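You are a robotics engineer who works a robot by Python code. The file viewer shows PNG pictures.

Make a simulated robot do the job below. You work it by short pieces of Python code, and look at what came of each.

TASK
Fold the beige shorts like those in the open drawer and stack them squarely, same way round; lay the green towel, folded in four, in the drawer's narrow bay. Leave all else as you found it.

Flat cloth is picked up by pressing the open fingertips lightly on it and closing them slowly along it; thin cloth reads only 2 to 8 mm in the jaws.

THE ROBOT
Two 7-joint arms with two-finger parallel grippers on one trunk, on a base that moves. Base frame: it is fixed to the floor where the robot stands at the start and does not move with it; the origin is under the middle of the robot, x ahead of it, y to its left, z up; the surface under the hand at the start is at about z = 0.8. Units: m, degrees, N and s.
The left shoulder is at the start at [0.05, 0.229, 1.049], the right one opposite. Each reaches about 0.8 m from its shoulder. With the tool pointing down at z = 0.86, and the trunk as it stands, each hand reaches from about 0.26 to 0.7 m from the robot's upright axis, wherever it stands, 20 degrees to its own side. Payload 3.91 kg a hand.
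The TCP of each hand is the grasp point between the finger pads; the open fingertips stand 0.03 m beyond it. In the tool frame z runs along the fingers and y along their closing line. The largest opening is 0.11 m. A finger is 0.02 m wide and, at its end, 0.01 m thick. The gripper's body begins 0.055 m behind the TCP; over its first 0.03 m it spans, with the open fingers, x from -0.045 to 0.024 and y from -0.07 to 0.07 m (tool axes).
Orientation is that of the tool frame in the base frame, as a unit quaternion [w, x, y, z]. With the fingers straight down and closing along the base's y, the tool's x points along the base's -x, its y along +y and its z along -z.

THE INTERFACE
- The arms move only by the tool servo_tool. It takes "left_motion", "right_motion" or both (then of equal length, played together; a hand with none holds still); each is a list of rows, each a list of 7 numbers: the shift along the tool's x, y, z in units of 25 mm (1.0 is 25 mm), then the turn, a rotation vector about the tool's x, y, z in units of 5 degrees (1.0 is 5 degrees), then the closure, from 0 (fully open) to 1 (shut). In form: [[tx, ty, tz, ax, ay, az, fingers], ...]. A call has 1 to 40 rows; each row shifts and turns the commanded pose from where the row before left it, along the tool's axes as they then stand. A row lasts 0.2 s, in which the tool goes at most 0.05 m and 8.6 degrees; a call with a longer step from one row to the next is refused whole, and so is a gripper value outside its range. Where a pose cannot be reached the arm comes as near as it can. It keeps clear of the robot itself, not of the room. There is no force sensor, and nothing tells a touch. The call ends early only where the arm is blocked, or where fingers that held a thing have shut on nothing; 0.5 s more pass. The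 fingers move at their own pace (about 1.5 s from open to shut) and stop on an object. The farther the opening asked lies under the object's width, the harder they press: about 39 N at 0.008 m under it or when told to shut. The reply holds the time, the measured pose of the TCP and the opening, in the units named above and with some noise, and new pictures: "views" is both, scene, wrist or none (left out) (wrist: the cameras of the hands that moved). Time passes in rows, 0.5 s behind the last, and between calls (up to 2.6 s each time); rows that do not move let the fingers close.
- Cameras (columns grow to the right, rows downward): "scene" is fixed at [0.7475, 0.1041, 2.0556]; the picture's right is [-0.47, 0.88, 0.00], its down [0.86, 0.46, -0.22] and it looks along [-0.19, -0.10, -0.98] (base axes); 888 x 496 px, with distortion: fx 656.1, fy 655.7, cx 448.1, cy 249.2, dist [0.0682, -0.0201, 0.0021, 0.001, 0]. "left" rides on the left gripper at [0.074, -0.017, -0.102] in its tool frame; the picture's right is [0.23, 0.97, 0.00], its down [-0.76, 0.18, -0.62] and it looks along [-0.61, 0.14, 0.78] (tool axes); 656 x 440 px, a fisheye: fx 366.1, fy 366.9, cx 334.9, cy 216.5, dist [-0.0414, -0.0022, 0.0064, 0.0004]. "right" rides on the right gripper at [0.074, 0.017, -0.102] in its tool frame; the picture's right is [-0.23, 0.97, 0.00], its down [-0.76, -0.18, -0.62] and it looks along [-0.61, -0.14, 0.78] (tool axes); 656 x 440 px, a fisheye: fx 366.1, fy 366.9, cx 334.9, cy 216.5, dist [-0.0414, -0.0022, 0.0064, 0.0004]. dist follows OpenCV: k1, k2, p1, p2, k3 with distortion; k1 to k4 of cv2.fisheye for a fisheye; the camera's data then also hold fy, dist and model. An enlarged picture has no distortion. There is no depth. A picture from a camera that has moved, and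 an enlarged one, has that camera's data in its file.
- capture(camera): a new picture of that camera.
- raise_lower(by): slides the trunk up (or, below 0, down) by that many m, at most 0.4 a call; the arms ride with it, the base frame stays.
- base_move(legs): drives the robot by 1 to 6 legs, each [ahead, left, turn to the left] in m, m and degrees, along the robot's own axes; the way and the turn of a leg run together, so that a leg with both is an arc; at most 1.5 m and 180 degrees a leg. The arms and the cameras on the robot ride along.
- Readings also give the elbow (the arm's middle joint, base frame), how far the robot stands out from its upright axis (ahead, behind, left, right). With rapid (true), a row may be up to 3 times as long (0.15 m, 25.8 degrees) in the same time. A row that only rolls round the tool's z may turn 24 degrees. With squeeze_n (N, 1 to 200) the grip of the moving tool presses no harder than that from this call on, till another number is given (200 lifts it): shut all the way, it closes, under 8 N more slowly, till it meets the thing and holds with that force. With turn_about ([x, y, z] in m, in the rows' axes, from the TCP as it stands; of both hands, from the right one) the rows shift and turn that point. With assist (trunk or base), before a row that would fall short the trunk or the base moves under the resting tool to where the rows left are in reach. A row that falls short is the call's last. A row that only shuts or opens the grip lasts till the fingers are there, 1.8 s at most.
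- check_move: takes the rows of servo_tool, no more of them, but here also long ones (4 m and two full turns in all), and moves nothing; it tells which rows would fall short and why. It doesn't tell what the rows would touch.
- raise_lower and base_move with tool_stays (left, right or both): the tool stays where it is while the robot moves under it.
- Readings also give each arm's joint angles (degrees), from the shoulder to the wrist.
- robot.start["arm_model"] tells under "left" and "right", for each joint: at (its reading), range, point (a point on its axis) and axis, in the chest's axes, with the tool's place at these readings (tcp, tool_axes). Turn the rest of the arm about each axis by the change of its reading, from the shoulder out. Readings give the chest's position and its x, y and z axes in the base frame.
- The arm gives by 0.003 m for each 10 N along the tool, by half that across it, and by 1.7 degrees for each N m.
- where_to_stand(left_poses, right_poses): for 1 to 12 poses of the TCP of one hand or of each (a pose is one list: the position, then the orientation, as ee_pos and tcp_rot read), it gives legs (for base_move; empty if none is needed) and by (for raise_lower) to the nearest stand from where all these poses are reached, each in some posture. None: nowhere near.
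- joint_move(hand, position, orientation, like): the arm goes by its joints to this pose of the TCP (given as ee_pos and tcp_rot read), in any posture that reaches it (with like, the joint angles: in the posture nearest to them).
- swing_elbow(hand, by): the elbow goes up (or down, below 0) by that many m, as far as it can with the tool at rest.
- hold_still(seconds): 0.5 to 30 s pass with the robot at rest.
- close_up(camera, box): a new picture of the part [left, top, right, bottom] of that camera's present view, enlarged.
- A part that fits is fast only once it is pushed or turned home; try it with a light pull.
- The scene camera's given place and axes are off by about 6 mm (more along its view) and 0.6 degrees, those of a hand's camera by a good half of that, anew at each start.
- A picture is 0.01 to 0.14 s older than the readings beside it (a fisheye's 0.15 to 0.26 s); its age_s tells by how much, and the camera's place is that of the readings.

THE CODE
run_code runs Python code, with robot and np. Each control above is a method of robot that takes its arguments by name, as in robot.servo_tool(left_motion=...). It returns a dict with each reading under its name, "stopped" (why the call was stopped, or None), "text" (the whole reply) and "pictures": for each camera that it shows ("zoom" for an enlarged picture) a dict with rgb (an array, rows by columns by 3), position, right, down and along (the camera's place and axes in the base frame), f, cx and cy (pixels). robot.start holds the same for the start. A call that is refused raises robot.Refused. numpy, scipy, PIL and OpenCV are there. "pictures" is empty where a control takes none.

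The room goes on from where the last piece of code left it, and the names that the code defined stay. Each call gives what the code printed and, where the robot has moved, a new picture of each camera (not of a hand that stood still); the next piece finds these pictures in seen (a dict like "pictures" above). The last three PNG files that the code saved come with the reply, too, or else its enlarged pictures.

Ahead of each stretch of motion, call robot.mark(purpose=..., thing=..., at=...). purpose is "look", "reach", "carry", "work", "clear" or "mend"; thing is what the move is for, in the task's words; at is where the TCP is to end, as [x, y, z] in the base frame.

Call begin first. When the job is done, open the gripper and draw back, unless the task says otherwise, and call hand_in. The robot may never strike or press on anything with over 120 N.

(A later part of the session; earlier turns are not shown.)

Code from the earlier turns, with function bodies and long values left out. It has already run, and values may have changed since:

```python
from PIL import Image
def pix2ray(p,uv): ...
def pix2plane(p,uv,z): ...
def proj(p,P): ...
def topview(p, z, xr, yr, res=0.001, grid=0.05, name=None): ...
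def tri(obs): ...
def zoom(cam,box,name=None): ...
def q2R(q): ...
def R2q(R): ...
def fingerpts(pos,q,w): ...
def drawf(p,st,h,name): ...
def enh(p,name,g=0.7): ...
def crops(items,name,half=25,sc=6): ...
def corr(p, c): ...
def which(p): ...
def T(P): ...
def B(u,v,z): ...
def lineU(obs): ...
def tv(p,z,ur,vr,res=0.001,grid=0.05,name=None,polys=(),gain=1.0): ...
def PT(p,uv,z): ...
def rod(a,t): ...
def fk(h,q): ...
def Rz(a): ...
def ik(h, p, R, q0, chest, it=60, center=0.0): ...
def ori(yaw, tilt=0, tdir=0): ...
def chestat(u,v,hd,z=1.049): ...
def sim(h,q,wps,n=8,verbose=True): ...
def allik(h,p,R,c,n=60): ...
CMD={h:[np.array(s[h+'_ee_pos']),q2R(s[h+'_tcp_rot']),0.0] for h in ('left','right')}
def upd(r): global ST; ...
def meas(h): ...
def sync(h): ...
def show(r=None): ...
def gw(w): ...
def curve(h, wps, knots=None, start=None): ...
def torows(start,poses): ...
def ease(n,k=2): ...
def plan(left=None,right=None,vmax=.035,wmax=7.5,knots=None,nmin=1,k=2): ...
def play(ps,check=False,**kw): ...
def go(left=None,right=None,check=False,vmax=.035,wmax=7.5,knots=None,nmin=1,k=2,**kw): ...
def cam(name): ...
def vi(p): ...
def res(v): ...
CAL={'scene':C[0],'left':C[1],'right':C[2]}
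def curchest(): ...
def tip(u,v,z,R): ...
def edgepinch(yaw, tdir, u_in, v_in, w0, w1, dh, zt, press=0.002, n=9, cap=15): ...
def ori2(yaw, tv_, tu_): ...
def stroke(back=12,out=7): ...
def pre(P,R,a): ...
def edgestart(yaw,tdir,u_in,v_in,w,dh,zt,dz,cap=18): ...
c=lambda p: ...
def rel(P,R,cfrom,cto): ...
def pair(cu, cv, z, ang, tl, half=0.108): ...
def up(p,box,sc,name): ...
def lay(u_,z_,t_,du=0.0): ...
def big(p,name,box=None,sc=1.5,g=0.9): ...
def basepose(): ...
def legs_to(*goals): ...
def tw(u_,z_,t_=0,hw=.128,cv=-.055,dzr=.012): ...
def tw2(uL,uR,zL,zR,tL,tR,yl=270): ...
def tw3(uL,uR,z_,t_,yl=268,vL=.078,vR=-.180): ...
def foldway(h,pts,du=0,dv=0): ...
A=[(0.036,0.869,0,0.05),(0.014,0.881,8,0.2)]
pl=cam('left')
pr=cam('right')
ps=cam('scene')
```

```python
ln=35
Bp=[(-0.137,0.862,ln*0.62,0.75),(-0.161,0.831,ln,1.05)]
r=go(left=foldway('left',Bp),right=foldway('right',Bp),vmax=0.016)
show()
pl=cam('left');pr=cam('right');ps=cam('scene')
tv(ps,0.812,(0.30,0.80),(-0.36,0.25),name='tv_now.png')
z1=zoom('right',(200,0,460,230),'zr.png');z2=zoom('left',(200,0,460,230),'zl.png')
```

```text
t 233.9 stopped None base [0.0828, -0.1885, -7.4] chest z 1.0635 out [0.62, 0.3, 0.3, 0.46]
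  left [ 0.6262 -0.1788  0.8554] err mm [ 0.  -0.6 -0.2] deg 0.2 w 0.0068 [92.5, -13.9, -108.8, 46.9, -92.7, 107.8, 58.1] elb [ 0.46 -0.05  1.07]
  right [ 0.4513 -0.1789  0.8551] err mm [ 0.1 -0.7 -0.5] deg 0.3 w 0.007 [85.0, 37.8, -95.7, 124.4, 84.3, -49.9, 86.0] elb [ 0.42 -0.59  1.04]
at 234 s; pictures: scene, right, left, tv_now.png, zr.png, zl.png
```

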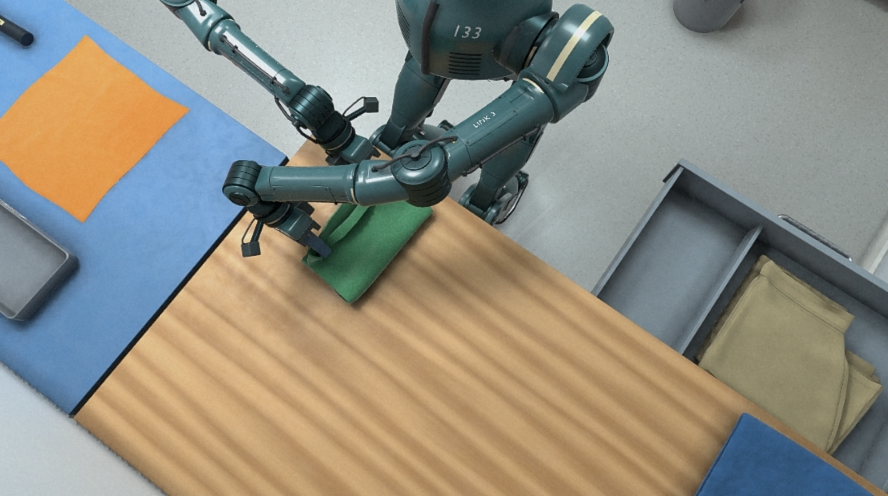

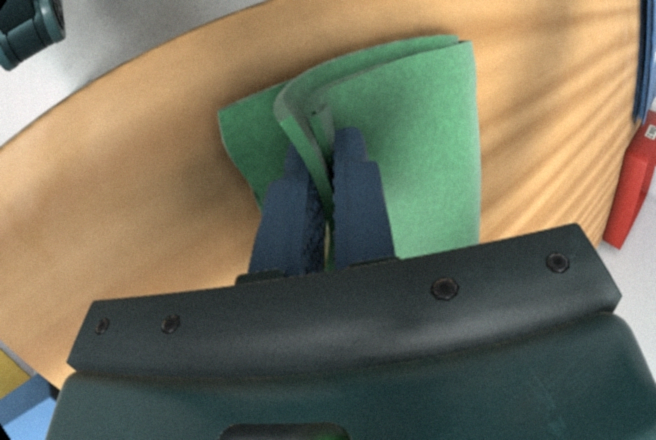

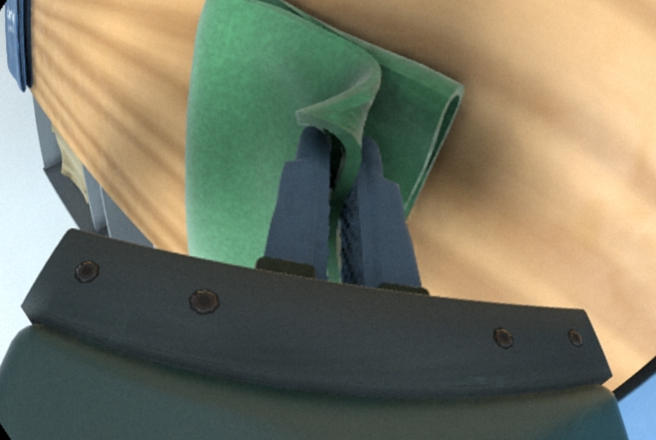

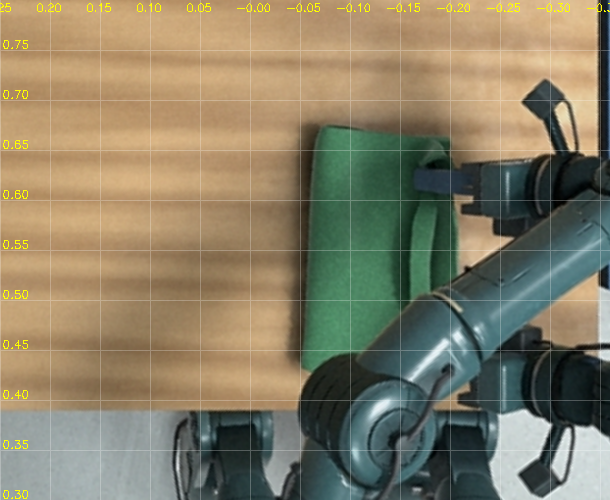

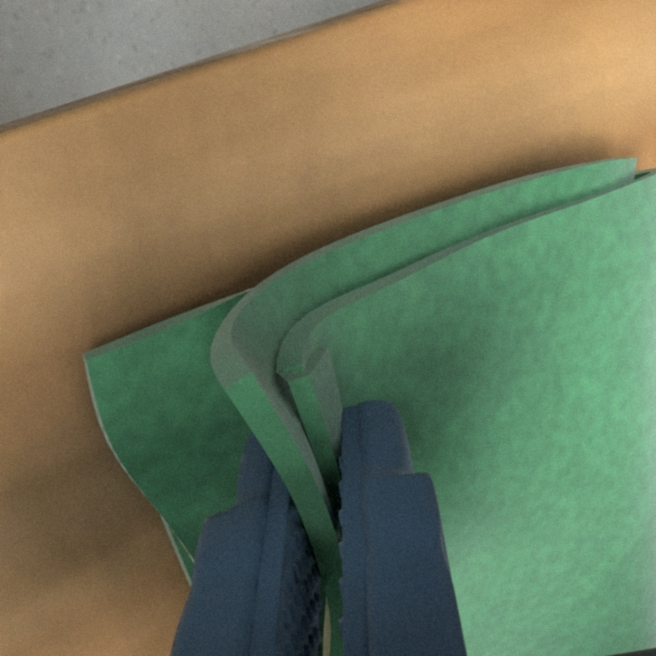

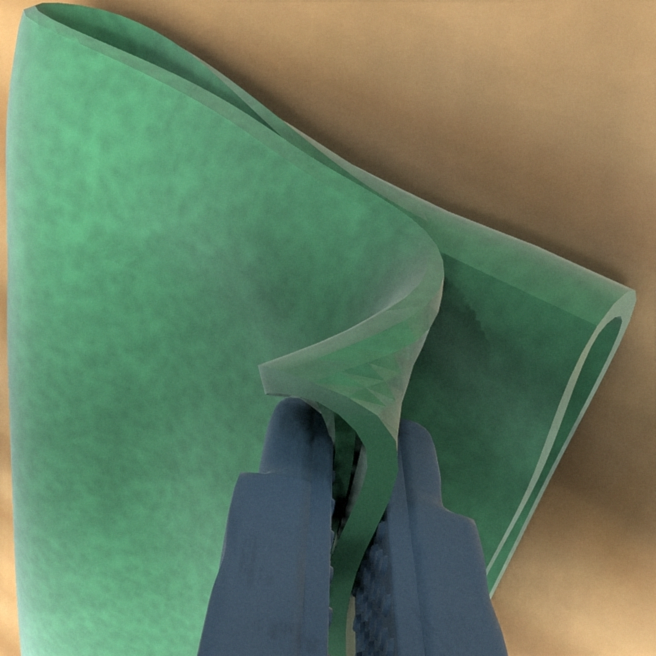

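```python
z=zoom('scene',(290,180,440,320),'zs.png')
z2=zoom('left',(280,150,420,290),'zl.png');z1=zoom('right',(260,150,400,290),'zr.png')
```

```text
at 234 s; pictures: zs.png, zl.png, zr.png
```

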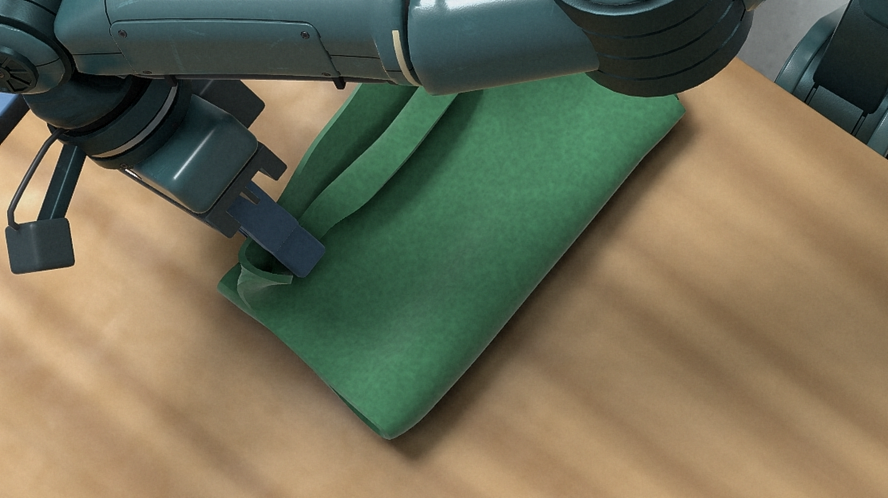

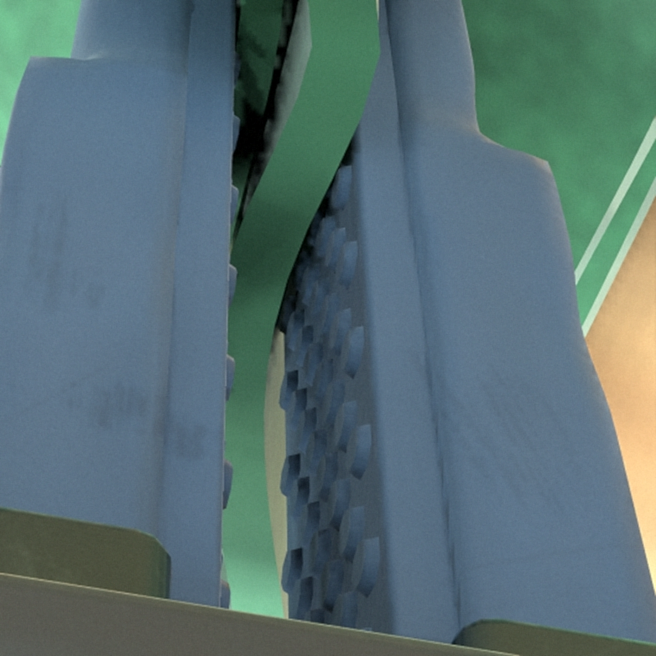

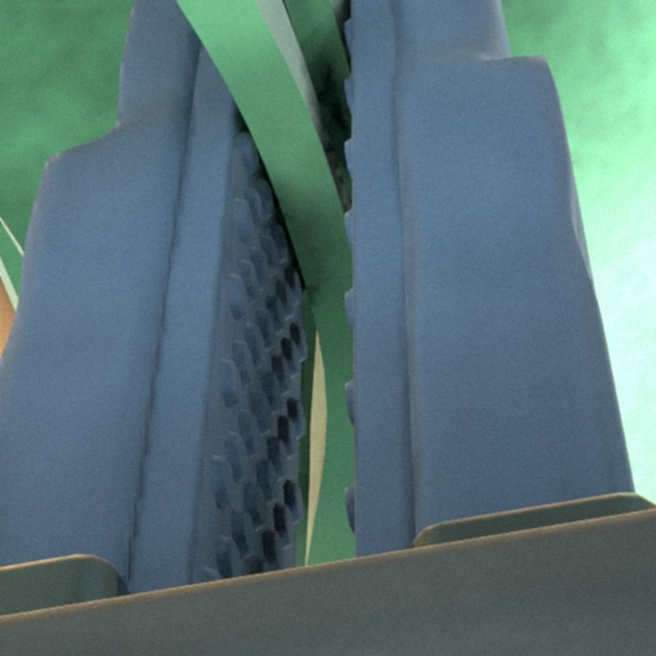

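```python
def shifted(h,du=0,dv=0,dz=0,R=None,g=None):
    p,R0,g0=CMD[h];t=T(p+0.03*R0[:,2]);R=R0 if R is None else R
    return (tip(t[0]+du,t[1]+dv,t[2]+dz,R),R,g0 if g is None else g)
L=[shifted('left',du=0.005,dv=0.001,R=ori(180,40,90))];Rr=[shifted('right',du=-0.005,dv=0.0,R=ori(0,44,90))]
r=go(left=L,right=Rr,check=True,nmin=3)
if 'every row' in r['text']:
    r=go(left=L,right=Rr,nmin=3);show()
z=zoom('scene',(290,180,440,320),'zs.png')
```

```text
3 rows: every row is in reach
t 235.0 stopped None base [0.0828, -0.1885, -7.4] chest z 1.0635 out [0.62, 0.3, 0.3, 0.49]
  left [ 0.6298 -0.1798  0.8536] err mm [-1.3 -0.5 -0.4] deg 0.5 w 0.0068 [90.9, -19.0, -112.0, 38.6, -94.4, 110.5, 54.0] elb [ 0.45 -0.07  1.06]
  right [ 0.4482 -0.183   0.8522] err mm [ 2.  -1.1 -0.4] deg 0.5 w 0.007 [79.7, 43.4, -94.8, 126.5, 82.7, -41.1, 81.2] elb [ 0.39 -0.61  1.02]
at 235 s; pictures: scene, right, left, zs.png
```

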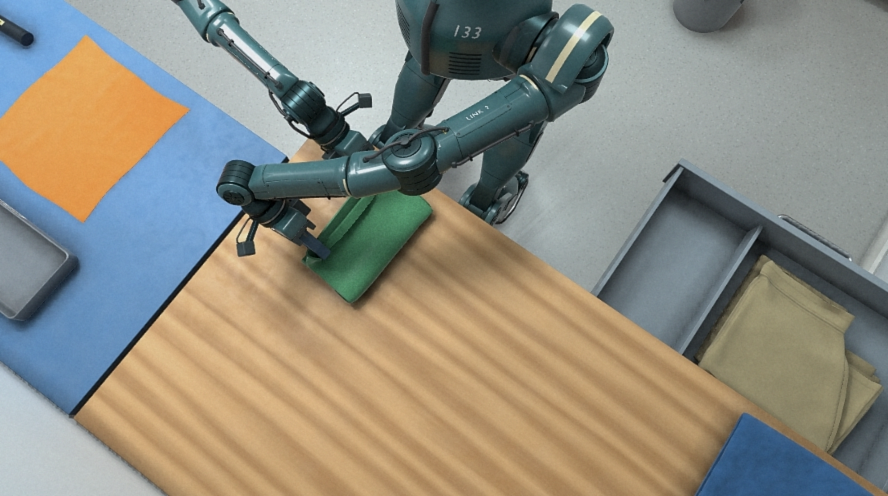

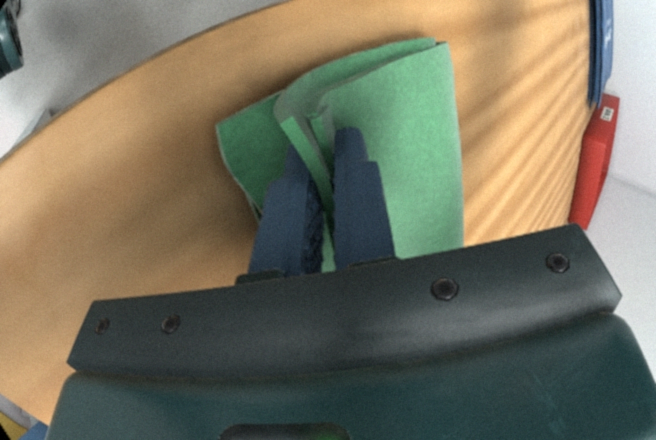

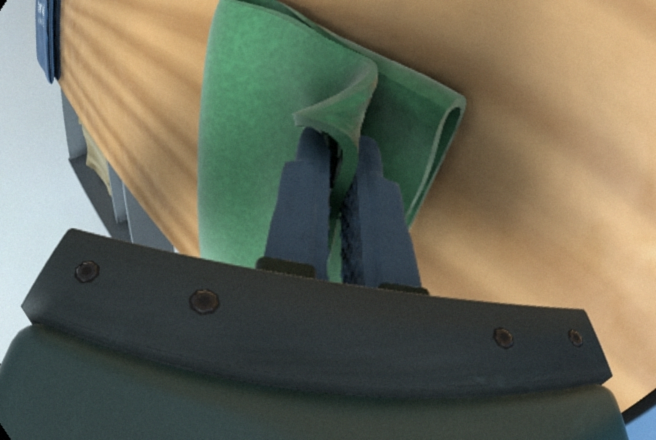

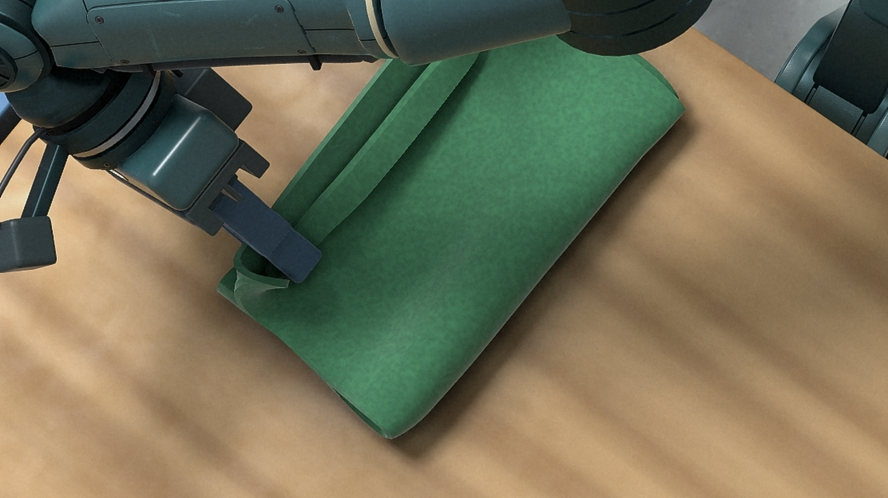

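```python
robot.mark(purpose='clear',thing='green towel, second fold',at=[float(x) for x in B(0.45,-0.19,0.858)])
L=[shifted('left',du=-0.003,dz=0.003,g=gw(0.034))];Rr=[shifted('right',du=0.003,dz=0.003,g=gw(0.034))]
r=go(left=L,right=Rr,nmin=3);show()
z=zoom('scene',(290,180,440,320),'zs.png')
```

```text
t 240.5 stopped None base [0.0828, -0.1885, -7.4] chest z 1.0635 out [0.62, 0.3, 0.3, 0.49]
  left [ 0.628  -0.1802  0.8569] err mm [-0.2 -0.9 -0.1] deg 0.5 w 0.0338 [91.4, -18.4, -111.7, 40.1, -94.3, 110.6, 55.1] elb [ 0.45 -0.07  1.06]
  right [ 0.4489 -0.1827  0.8555] err mm [-0.2 -0.8 -0.1] deg 0.1 w 0.0342 [80.2, 43.2, -94.4, 126.1, 84.4, -41.8, 80.4] elb [ 0.4  -0.61  1.02]
at 241 s; pictures: scene, right, left, zs.png
```

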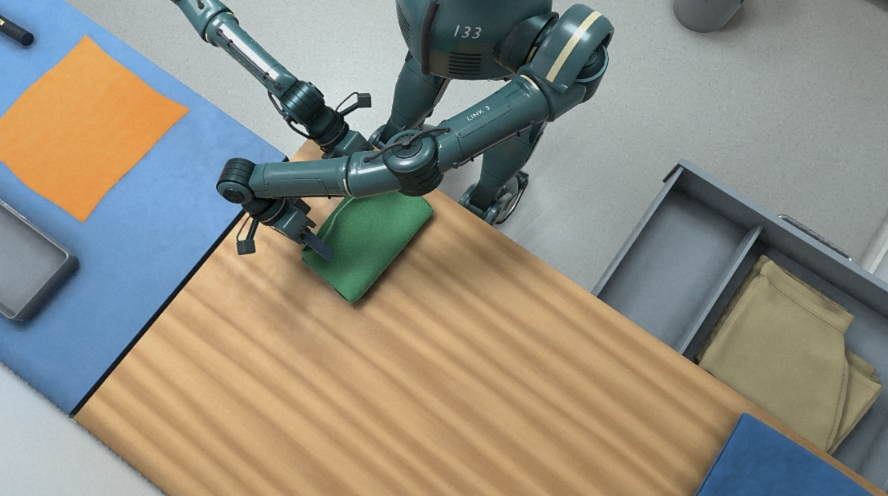

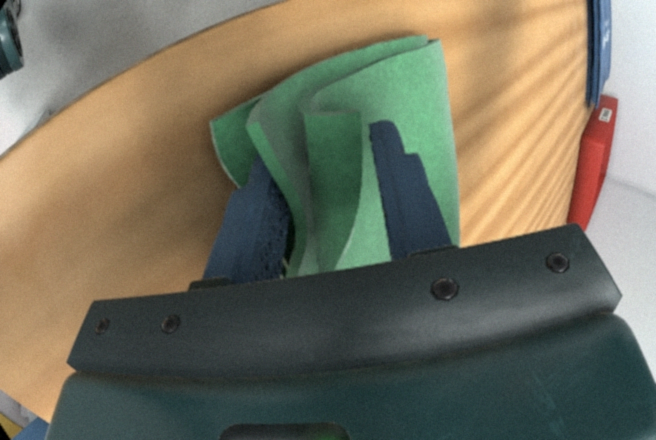

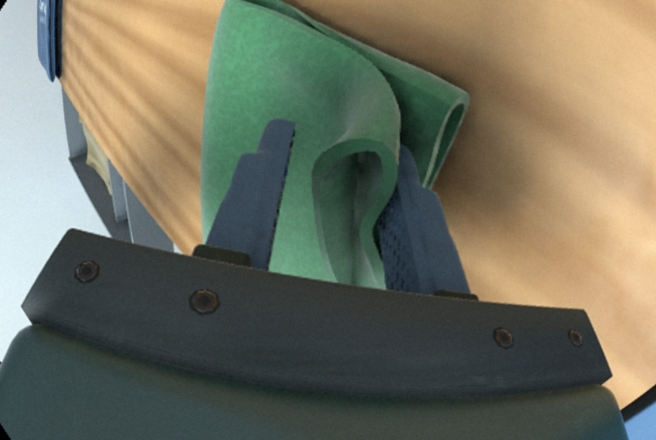

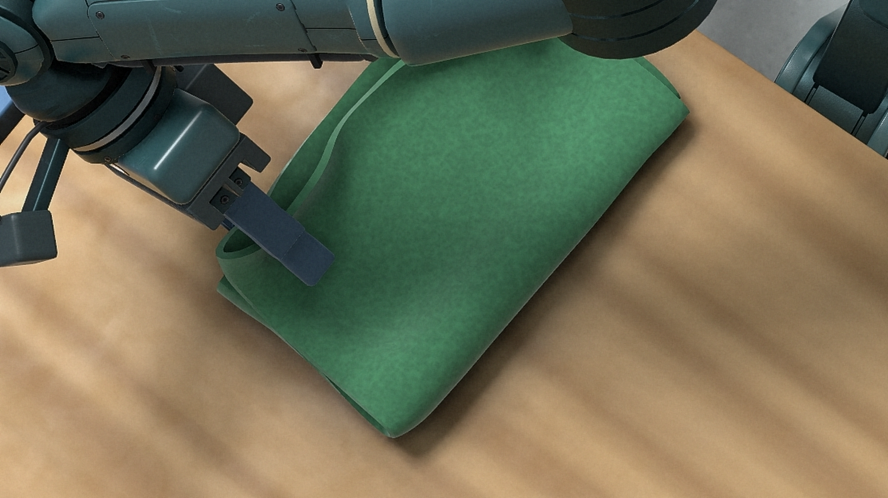

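```python
robot.mark(purpose='clear',thing='green towel, second fold',at=[float(x) for x in B(0.449,-0.24,0.865)])
def way2(h,pts):
    out=[]
    for (v,z,ln,w) in pts:
        u={'left':0.628,'right':0.449}[h]
        R=ori({'left':180,'right':0}[h],ln,90)
        out.append((tip(u,v,z,R),R,gw(w)))
    return out
pts=[(-0.176,0.830,27,0.034),(-0.200,0.827,14,0.034),(-0.232,0.832,8,0.034)]
r=go(left=way2('left',pts),right=way2('right',pts),check=True,vmax=0.014)
if 'every row' in r['text']:
    r=go(left=way2('left',pts),right=way2('right',pts),vmax=0.014);show()
z=zoom('scene',(280,140,460,320),'zs.png')
```

```text
12 rows: every row is in reach
t 243.3 stopped None base [0.0828, -0.1885, -7.4] chest z 1.0609 out [0.62, 0.3, 0.3, 0.44]
  left [ 0.6283 -0.2367  0.8616] err mm [ 0.3 -0.5 -0.1] deg 0.4 w 0.0338 [92.2, -7.2, -96.7, 53.9, -87.8, 93.0, 61.0] elb [ 0.47 -0.01  1.07]
  right [ 0.4491 -0.237   0.8614] err mm [ 0.1 -0.8 -0.3] deg 0.1 w 0.0342 [97.4, 32.4, -99.9, 123.6, 91.9, -73.5, 90.5] elb [ 0.43 -0.56  1.09]
at 243 s; pictures: scene, right, left, zs.png
```

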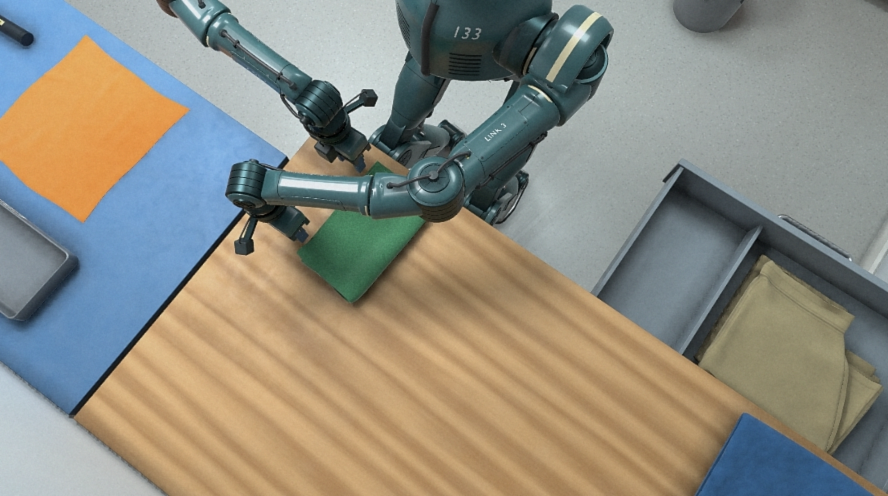

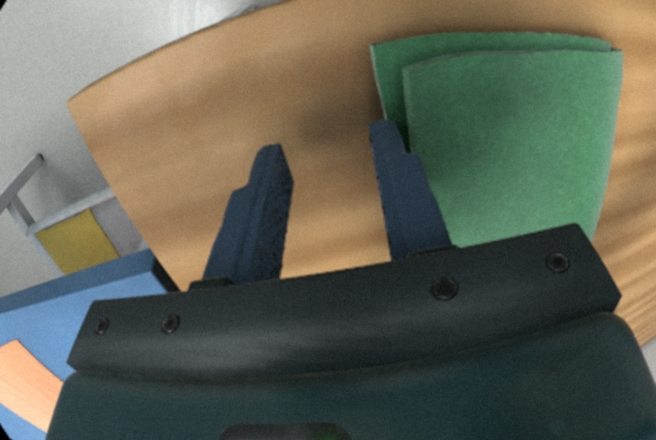

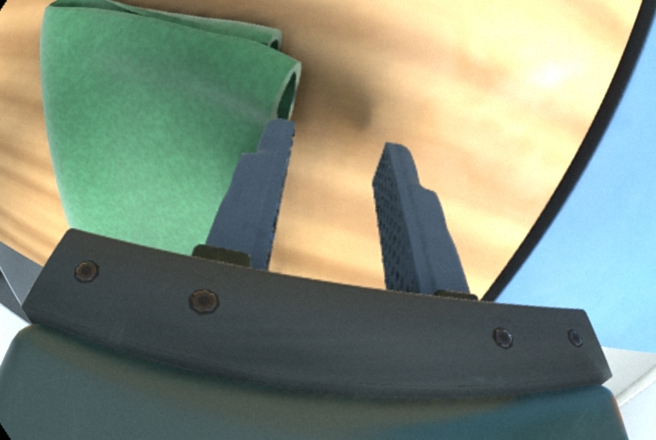

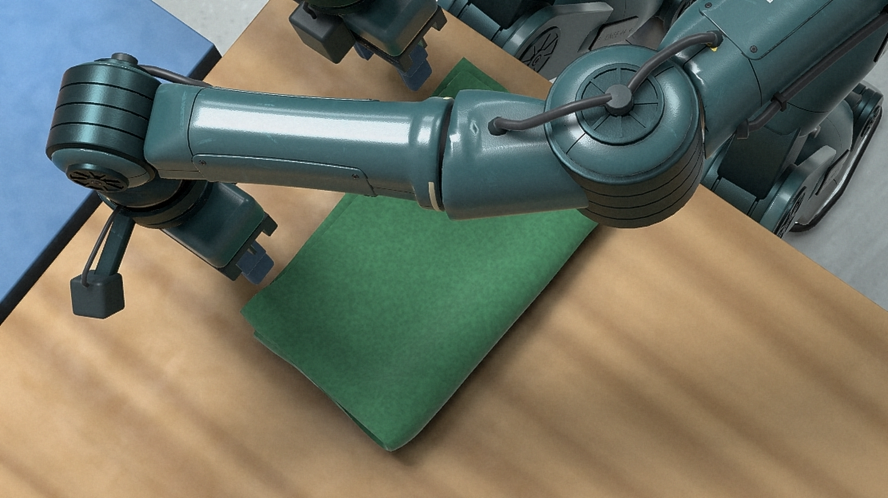

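```python
pl=cam('left');pr=cam('right');ps=cam('scene')
zl=corr(zoom('left',(20,0,340,200),'zl.png'),CAL['left']);zr=corr(zoom('right',(340,0,656,200),'zr.png'),CAL['right'])
tv(ps,0.815,(0.36,0.74),(-0.30,0.05),res=0.0005,name='tv_now.png')
print('far top corner',PT(pl,[(300,62)],0.822),'far bottom corner',PT(pl,[(281,29)],0.806),'nose',PT(pl,[(48,7)],0.815))
print('near L3',PT(pr,[(371,44)],0.812),'near L4',PT(pr,[(403,68)],0.816),'nose',PT(pr,[(612,44),(622,52)],0.812))
```

```text
far top corner [[ 0.6578 -0.2094  0.822 ]] far bottom corner [[ 0.6668 -0.1948  0.806 ]] nose [[ 0.6722 -0.0483  0.815 ]]
near L3 [[ 0.4102 -0.2046  0.812 ]] near L4 [[ 0.423  -0.1937  0.816 ]] nose [[ 0.4263 -0.0541  0.812 ]
 [ 0.4319 -0.043   0.812 ]]
at 243 s; pictures: zl.png, zr.png, tv_now.png
```

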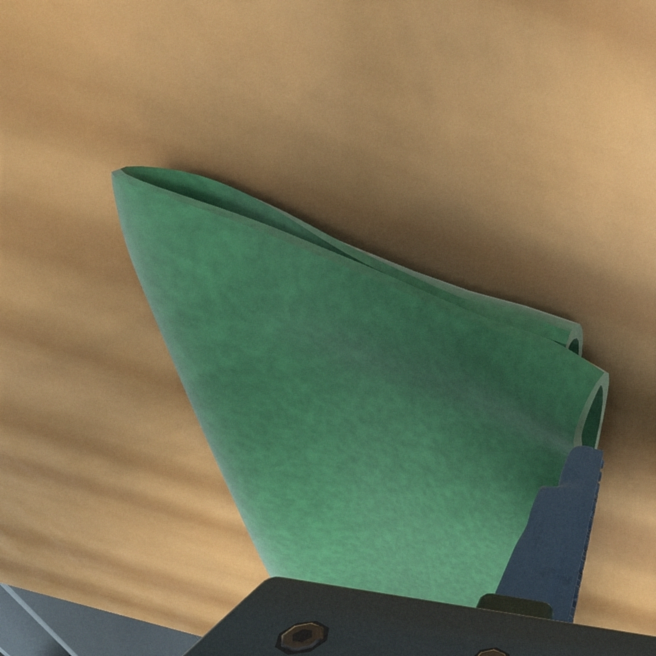

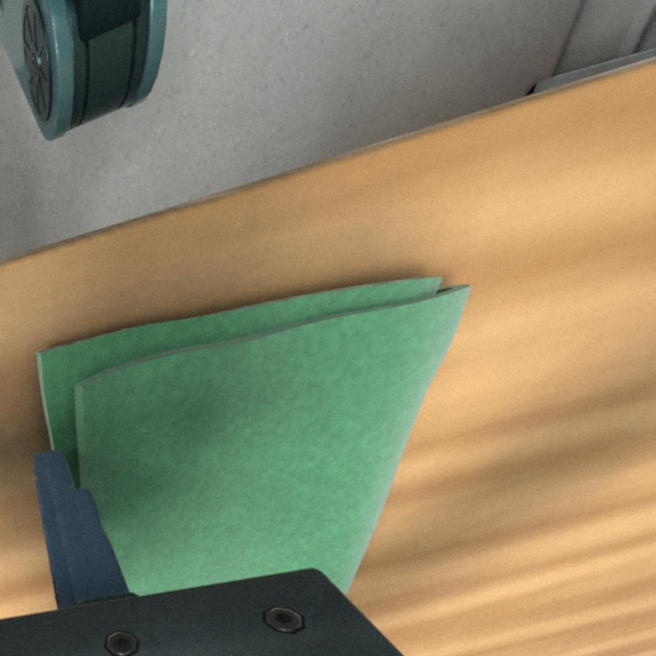

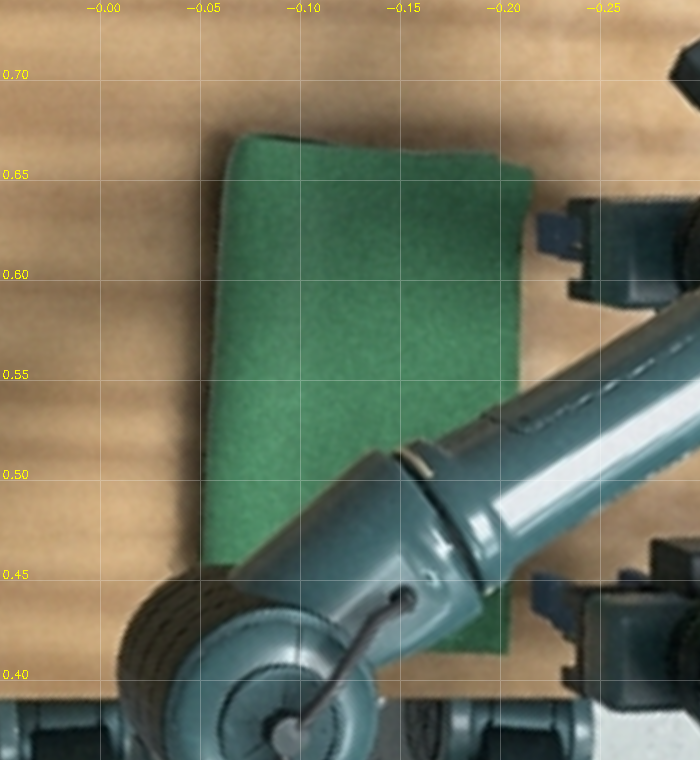

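```python
YW,TD=86,176
UI,VI=0.621,-0.133
st=edgestart(YW,TD,UI,VI,0.066,0.016,0.7985,0.0,cap=25)
hv=edgestart(YW,TD,UI,VI,0.066,0.016,0.7985,0.035,cap=25)
Rm=ori(140,6,130)
appL=[(tip(0.638,-0.205,0.868,Rm),Rm,gw(0.05)),hv]
Rp=ori(0,0,0)
appR=[(tip(0.445,-0.28,0.875,Rp),Rp,gw(0.034)),(tip(0.43,-0.41,0.92,Rp),Rp,gw(0.034))]
r=go(left=appL,right=appR,check=True)
pin=edgepinch(YW,TD,UI,VI,0.066,0.024,0.016,0.7985,press=0.002,n=8,cap=25)
def P(u,v,z,yaw,ln,td,g=1.0):
    R=ori(yaw,ln,td);return (tip(u,v,z,R),R,g)
lift=[P(0.615,-0.132,0.88,86,20,176),P(0.56,-0.13,0.98,88,8,178),P(0.48,-0.125,1.04,90,0,180)]
bp=basepose();du,dv=bp[0]+0.21,bp[1]-0.26
lay=[P(0.09+du,0.407+dv,0.92,90,0,180),P(0.16+du,0.407+dv,0.84,90,10,180),P(0.27+du,0.407+dv,0.69,90,15,180)]
r=go(left=appL+[st,pin[-1]]+lift,check=True,vmax=0.05,wmax=8.5)
r=go(left=appL+lift+lay,check=True,vmax=0.1,wmax=20)
```

```text
15 rows: every row is in reach
25 rows: every row is in reach
16 rows: every row is in reach
at 243 s; pictures: scene
```

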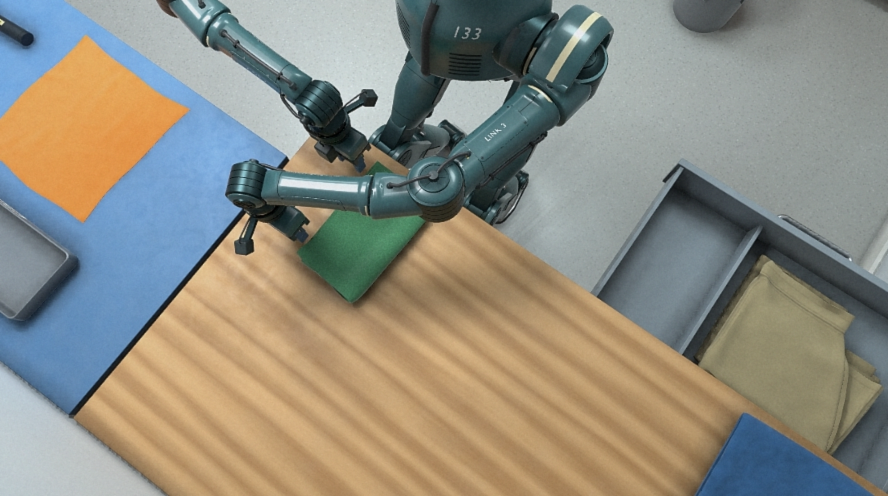

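```python
robot.mark(purpose='reach',thing='green towel, folded in four',at=[float(x) for x in st[0]])
R1=ori(168,6,105);Rm=ori(128,7,150)
appL=[(tip(0.631,-0.226,0.856,R1),R1,gw(0.04)),(tip(0.643,-0.18,0.868,Rm),Rm,gw(0.058)),edgestart(YW,TD,UI,VI,0.066,0.016,0.7985,0.03,cap=25),edgestart(YW,TD,UI,VI,0.066,0.016,0.7985,0.002,cap=25)]
r=go(left=appL,right=appR,check=True,k=3)
if 'every row' in r['text']:
    r=go(left=appL,right=appR,k=3);show()
z=zoom('scene',(260,170,440,350),'zs.png')
```

```text
17 rows: every row is in reach
t 247.1 stopped None base [0.0828, -0.1885, -7.4] chest z 1.0648 out [0.64, 0.3, 0.3, 0.56]
  left [ 0.66   -0.1363  0.8391] err mm [-0.1 -0.5  0.4] deg 0.4 w 0.0653 [86.3, 5.3, -91.3, 49.3, -83.9, 95.7, -49.5] elb [0.47 0.06 1.04]
  right [ 0.4298 -0.4108  0.9501] err mm [-0.2 -0.8  0.1] deg 0.1 w 0.0342 [109.3, 64.6, -94.0, 133.1, 105.2, -94.0, 68.7] elb [ 0.3  -0.68  1.11]
at 247 s; pictures: scene, right, left, zs.png
```

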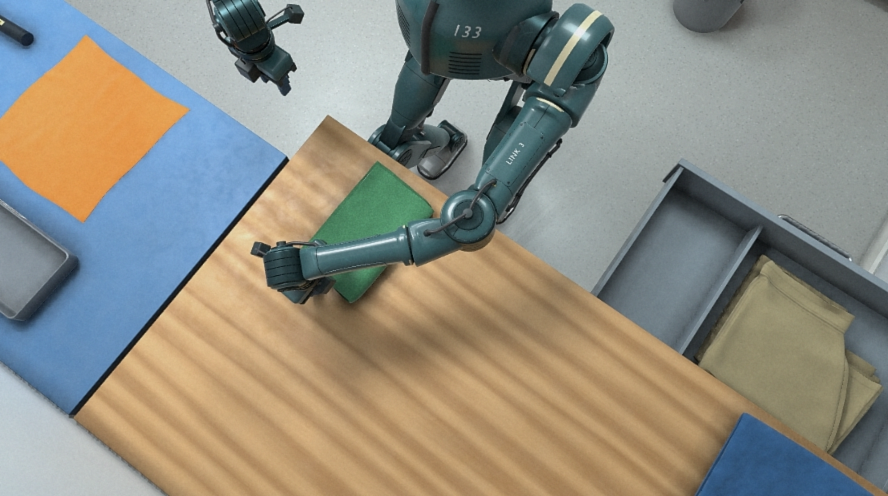

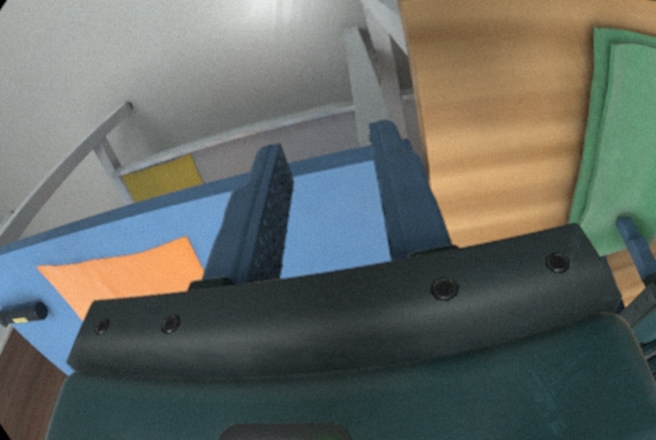

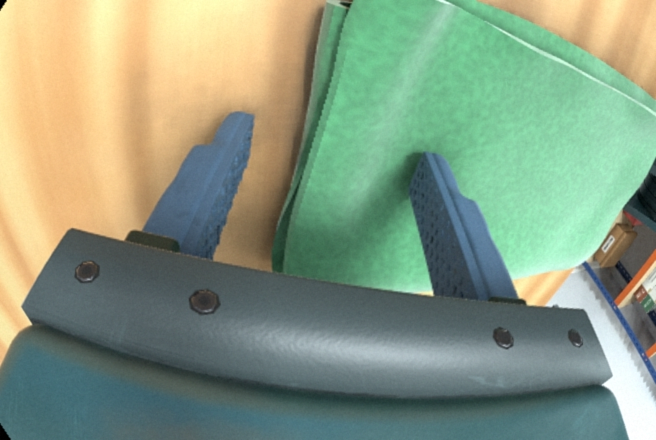

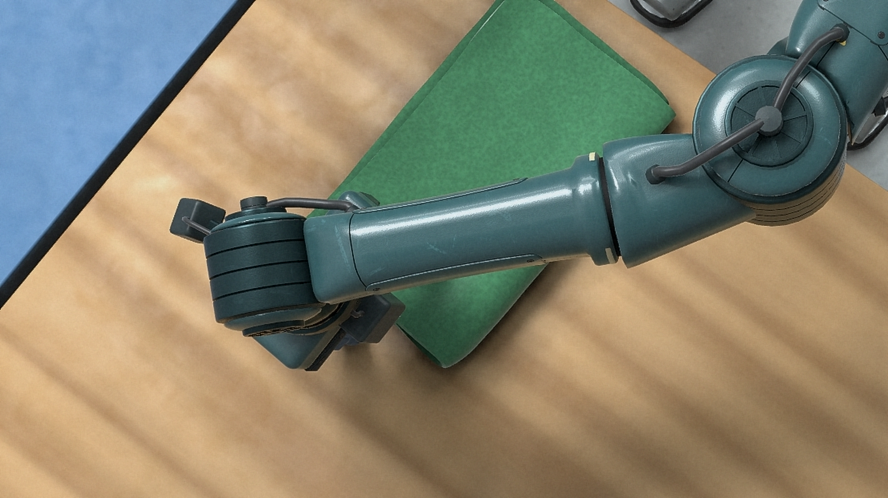

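```python
robot.mark(purpose='reach',thing='green towel, folded in four',at=[float(x) for x in pin[-1][0]])
st=edgestart(YW,TD,UI,VI,0.066,0.015,0.7985,-0.0015,cap=24)
pin=edgepinch(YW,TD,UI,VI,0.066,0.025,0.015,0.7985,press=0.0018,n=9,cap=24)
r=play({'left':[st]+pin[:-1]});show()
z=zoom('left',(200,0,460,260),'zl.png')
```

```text
t 249.6 stopped None base [0.0828, -0.1885, -7.4] chest z 1.0648 out [0.66, 0.3, 0.3, 0.56]
  left [ 0.6455 -0.1348  0.8356] err mm [ 0.2 -0.1  2.5] deg 0.6 w 0.0252 [84.7, 0.0, -90.8, 37.1, -79.5, 104.2, -55.1] elb [0.47 0.03 1.04]
  right [ 0.4297 -0.4105  0.9501] err mm [-0.3 -0.5  0.1] deg 0.1 w 0.0342 [109.3, 64.5, -94.1, 133.1, 105.2, -94.0, 68.7] elb [ 0.3  -0.68  1.11]
at 250 s; pictures: scene, left, zl.png
```

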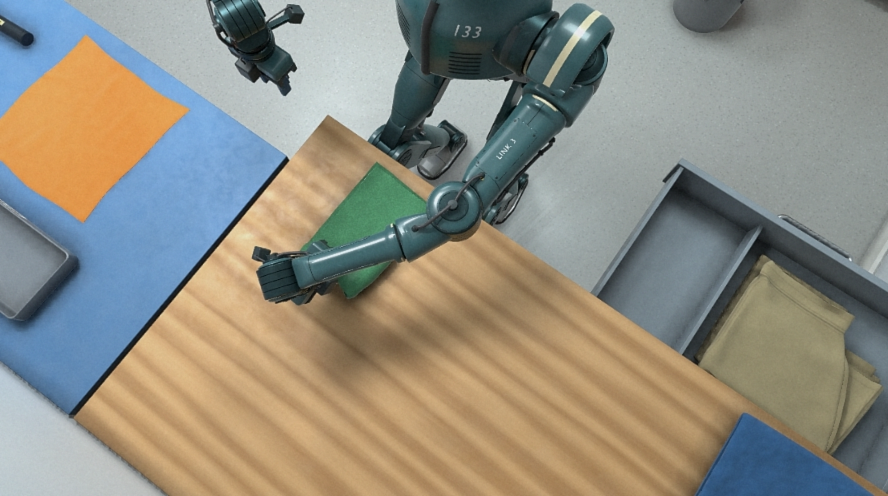

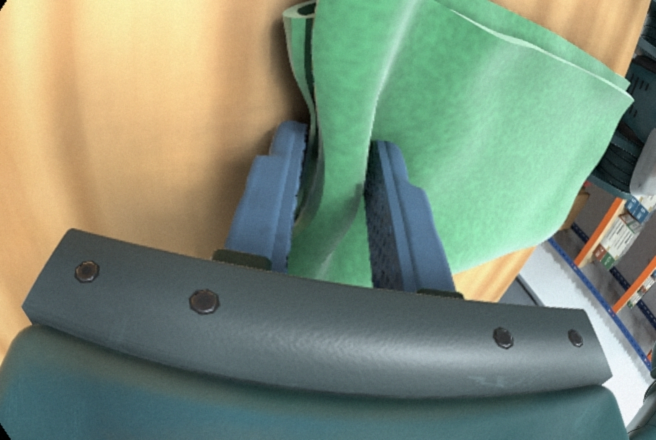

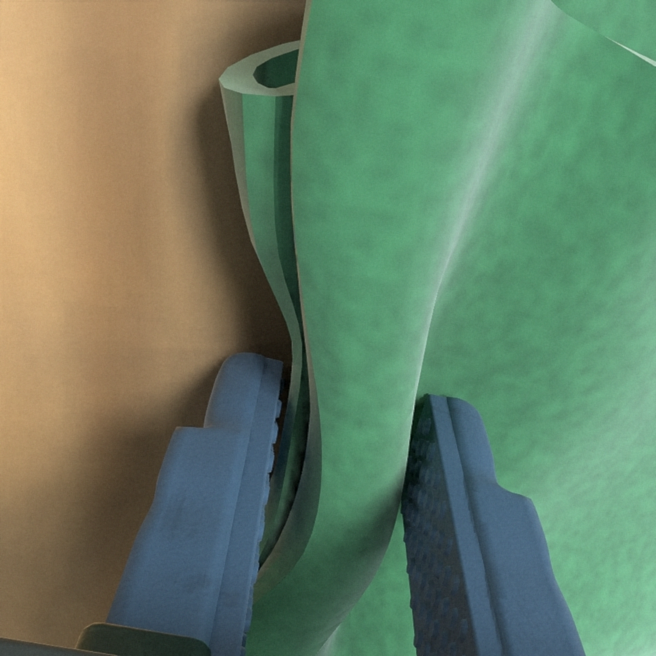

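```python
r=play({'left':[pin[-1]]});show()
robot.mark(purpose='carry',thing='green towel, folded in four',at=[float(x) for x in B(0.275,0.407,0.72)])
r=go(left=[P(0.628,-0.133,0.835,86,20,176),P(0.615,-0.132,0.875,86,15,176)],vmax=0.02);show()
z=zoom('left',(200,0,500,280),'zl.png')
z=zoom('right',(500,100,656,330),'zr.png')
```

```text
t 251.0 stopped None base [0.0828, -0.1885, -7.4] chest z 1.0649 out [0.66, 0.3, 0.3, 0.56]
  left [ 0.6434 -0.1356  0.8391] err mm [-1.8 -0.9  6. ] deg 0.2 w 0.0097 [84.9, 0.0, -90.7, 37.5, -79.3, 104.8, -55.2] elb [0.47 0.03 1.04]
  right [ 0.4289 -0.4106  0.9502] err mm [-1.1 -0.6  0.2] deg 0.1 w 0.0342 [109.2, 64.5, -94.1, 133.1, 105.2, -94.0, 68.7] elb [ 0.3  -0.68  1.11]
t 252.5 stopped None base [0.0828, -0.1885, -7.4] chest z 1.0648 out [0.62, 0.3, 0.33, 0.56]
  left [ 0.6221 -0.1327  0.9042] err mm [-0.7 -0.1  0.2] deg 0.4 w 0.0094 [91.2, 10.8, -87.6, 62.1, -78.6, 103.2, -41.0] elb [0.47 0.09 1.07]
  right [ 0.4298 -0.4108  0.95  ] err mm [-0.2 -0.8 -0. ] deg 0.1 w 0.0342 [109.3, 64.5, -94.1, 133.1, 105.2, -94.1, 68.7] elb [ 0.3  -0.68  1.11]
at 253 s; pictures: scene, left, zl.png, zr.png
```

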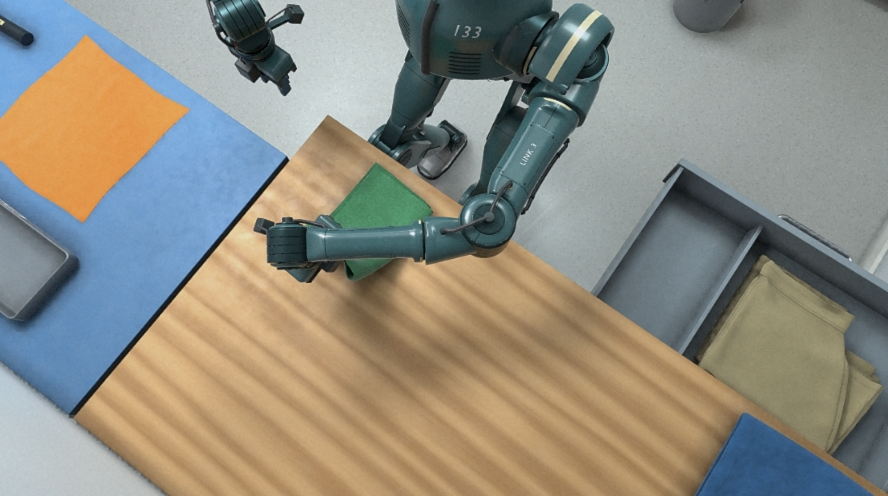

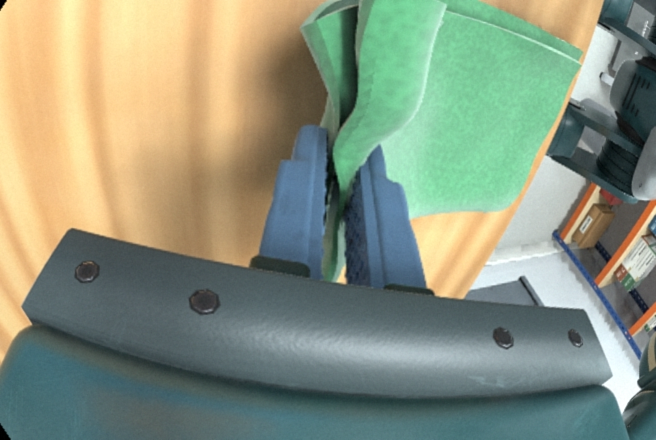

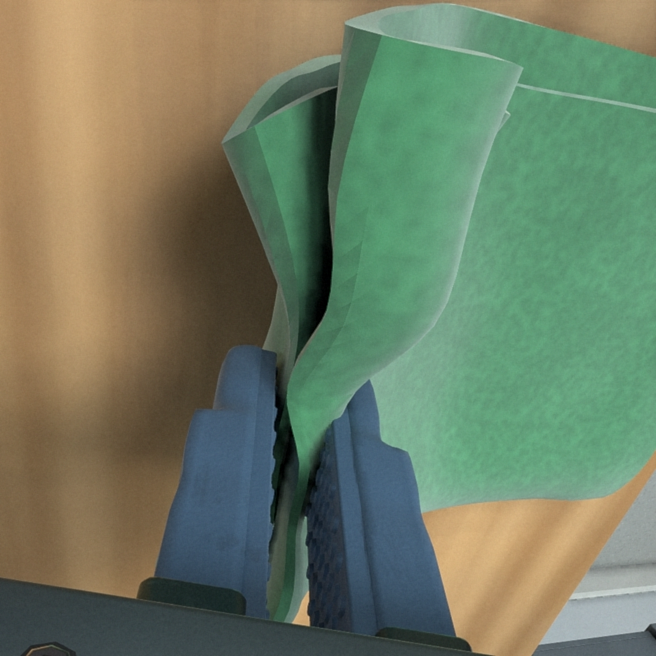

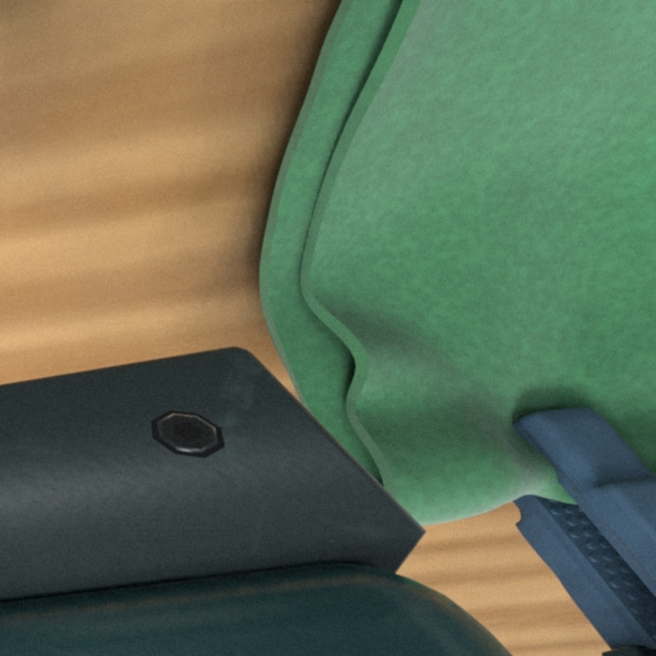

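```python
lift=[P(0.585,-0.131,0.945,86.5,10,177),P(0.535,-0.128,1.005,88,5,178),P(0.475,-0.12,1.05,90,0,180)]
r=go(left=lift,check=True,vmax=0.028,k=3)
if 'every row' in r['text']:
    r=go(left=lift,vmax=0.028,k=3);show()
z=zoom('scene',(290,100,470,280),'zs.png')
z=zoom('right',(420,0,656,240),'zr.png')
```

```text
12 rows: every row is in reach
t 255.5 stopped None base [0.0828, -0.1885, -7.4] chest z 1.0638 out [0.42, 0.3, 0.4, 0.56]
  left [ 0.4747 -0.1208  1.0804] err mm [-0.3 -0.8  0.4] deg 0.2 w 0.0094 [117.2, 25.9, -82.6, 103.0, -61.2, 102.5, -8.0] elb [0.42 0.16 1.2 ]
  right [ 0.4298 -0.4108  0.9499] err mm [-0.2 -0.8 -0.1] deg 0.1 w 0.0342 [111.0, 64.4, -95.8, 133.0, 105.7, -93.5, 68.5] elb [ 0.3  -0.68  1.12]
at 256 s; pictures: scene, left, zs.png, zr.png
```

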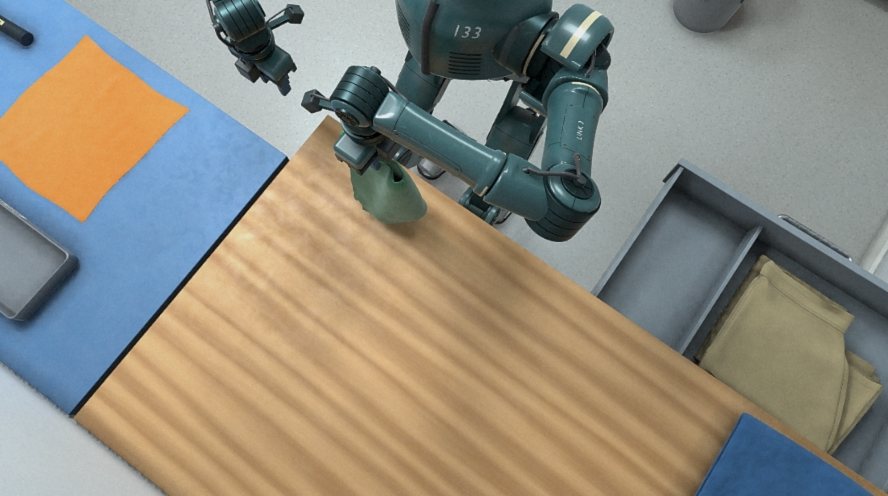

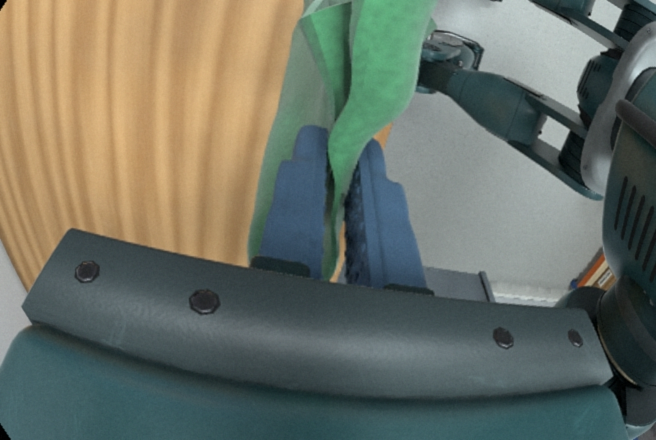

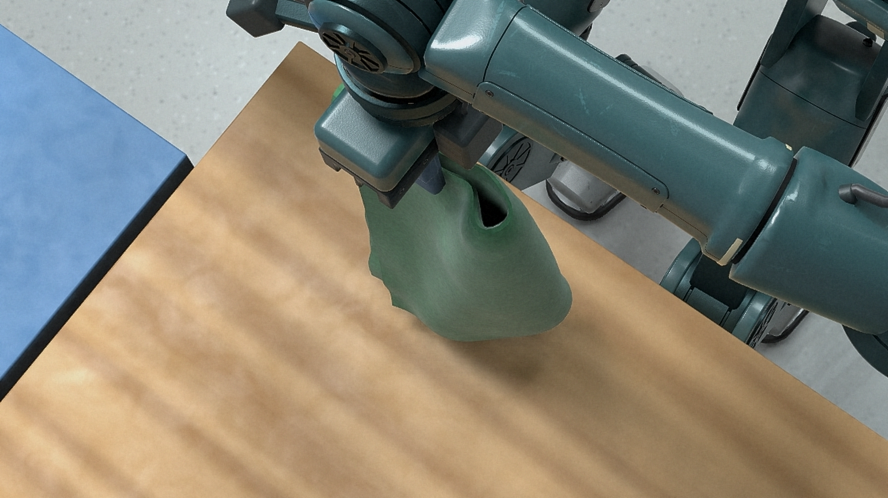

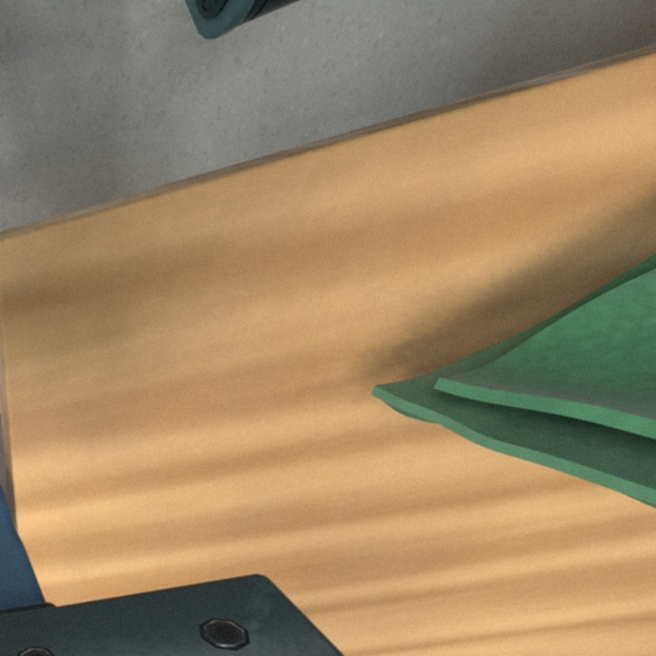

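```python
pr=cam('right');pl=cam('left');ps=cam('scene')
Image.fromarray(pr['rgb']).save('r.png')
z=zoom('right',(500,60,656,260),'zr.png')
z=zoom('left',(220,0,460,200),'zl.png')
```

```text
at 259 s; pictures: r.png, zr.png, zl.png
```

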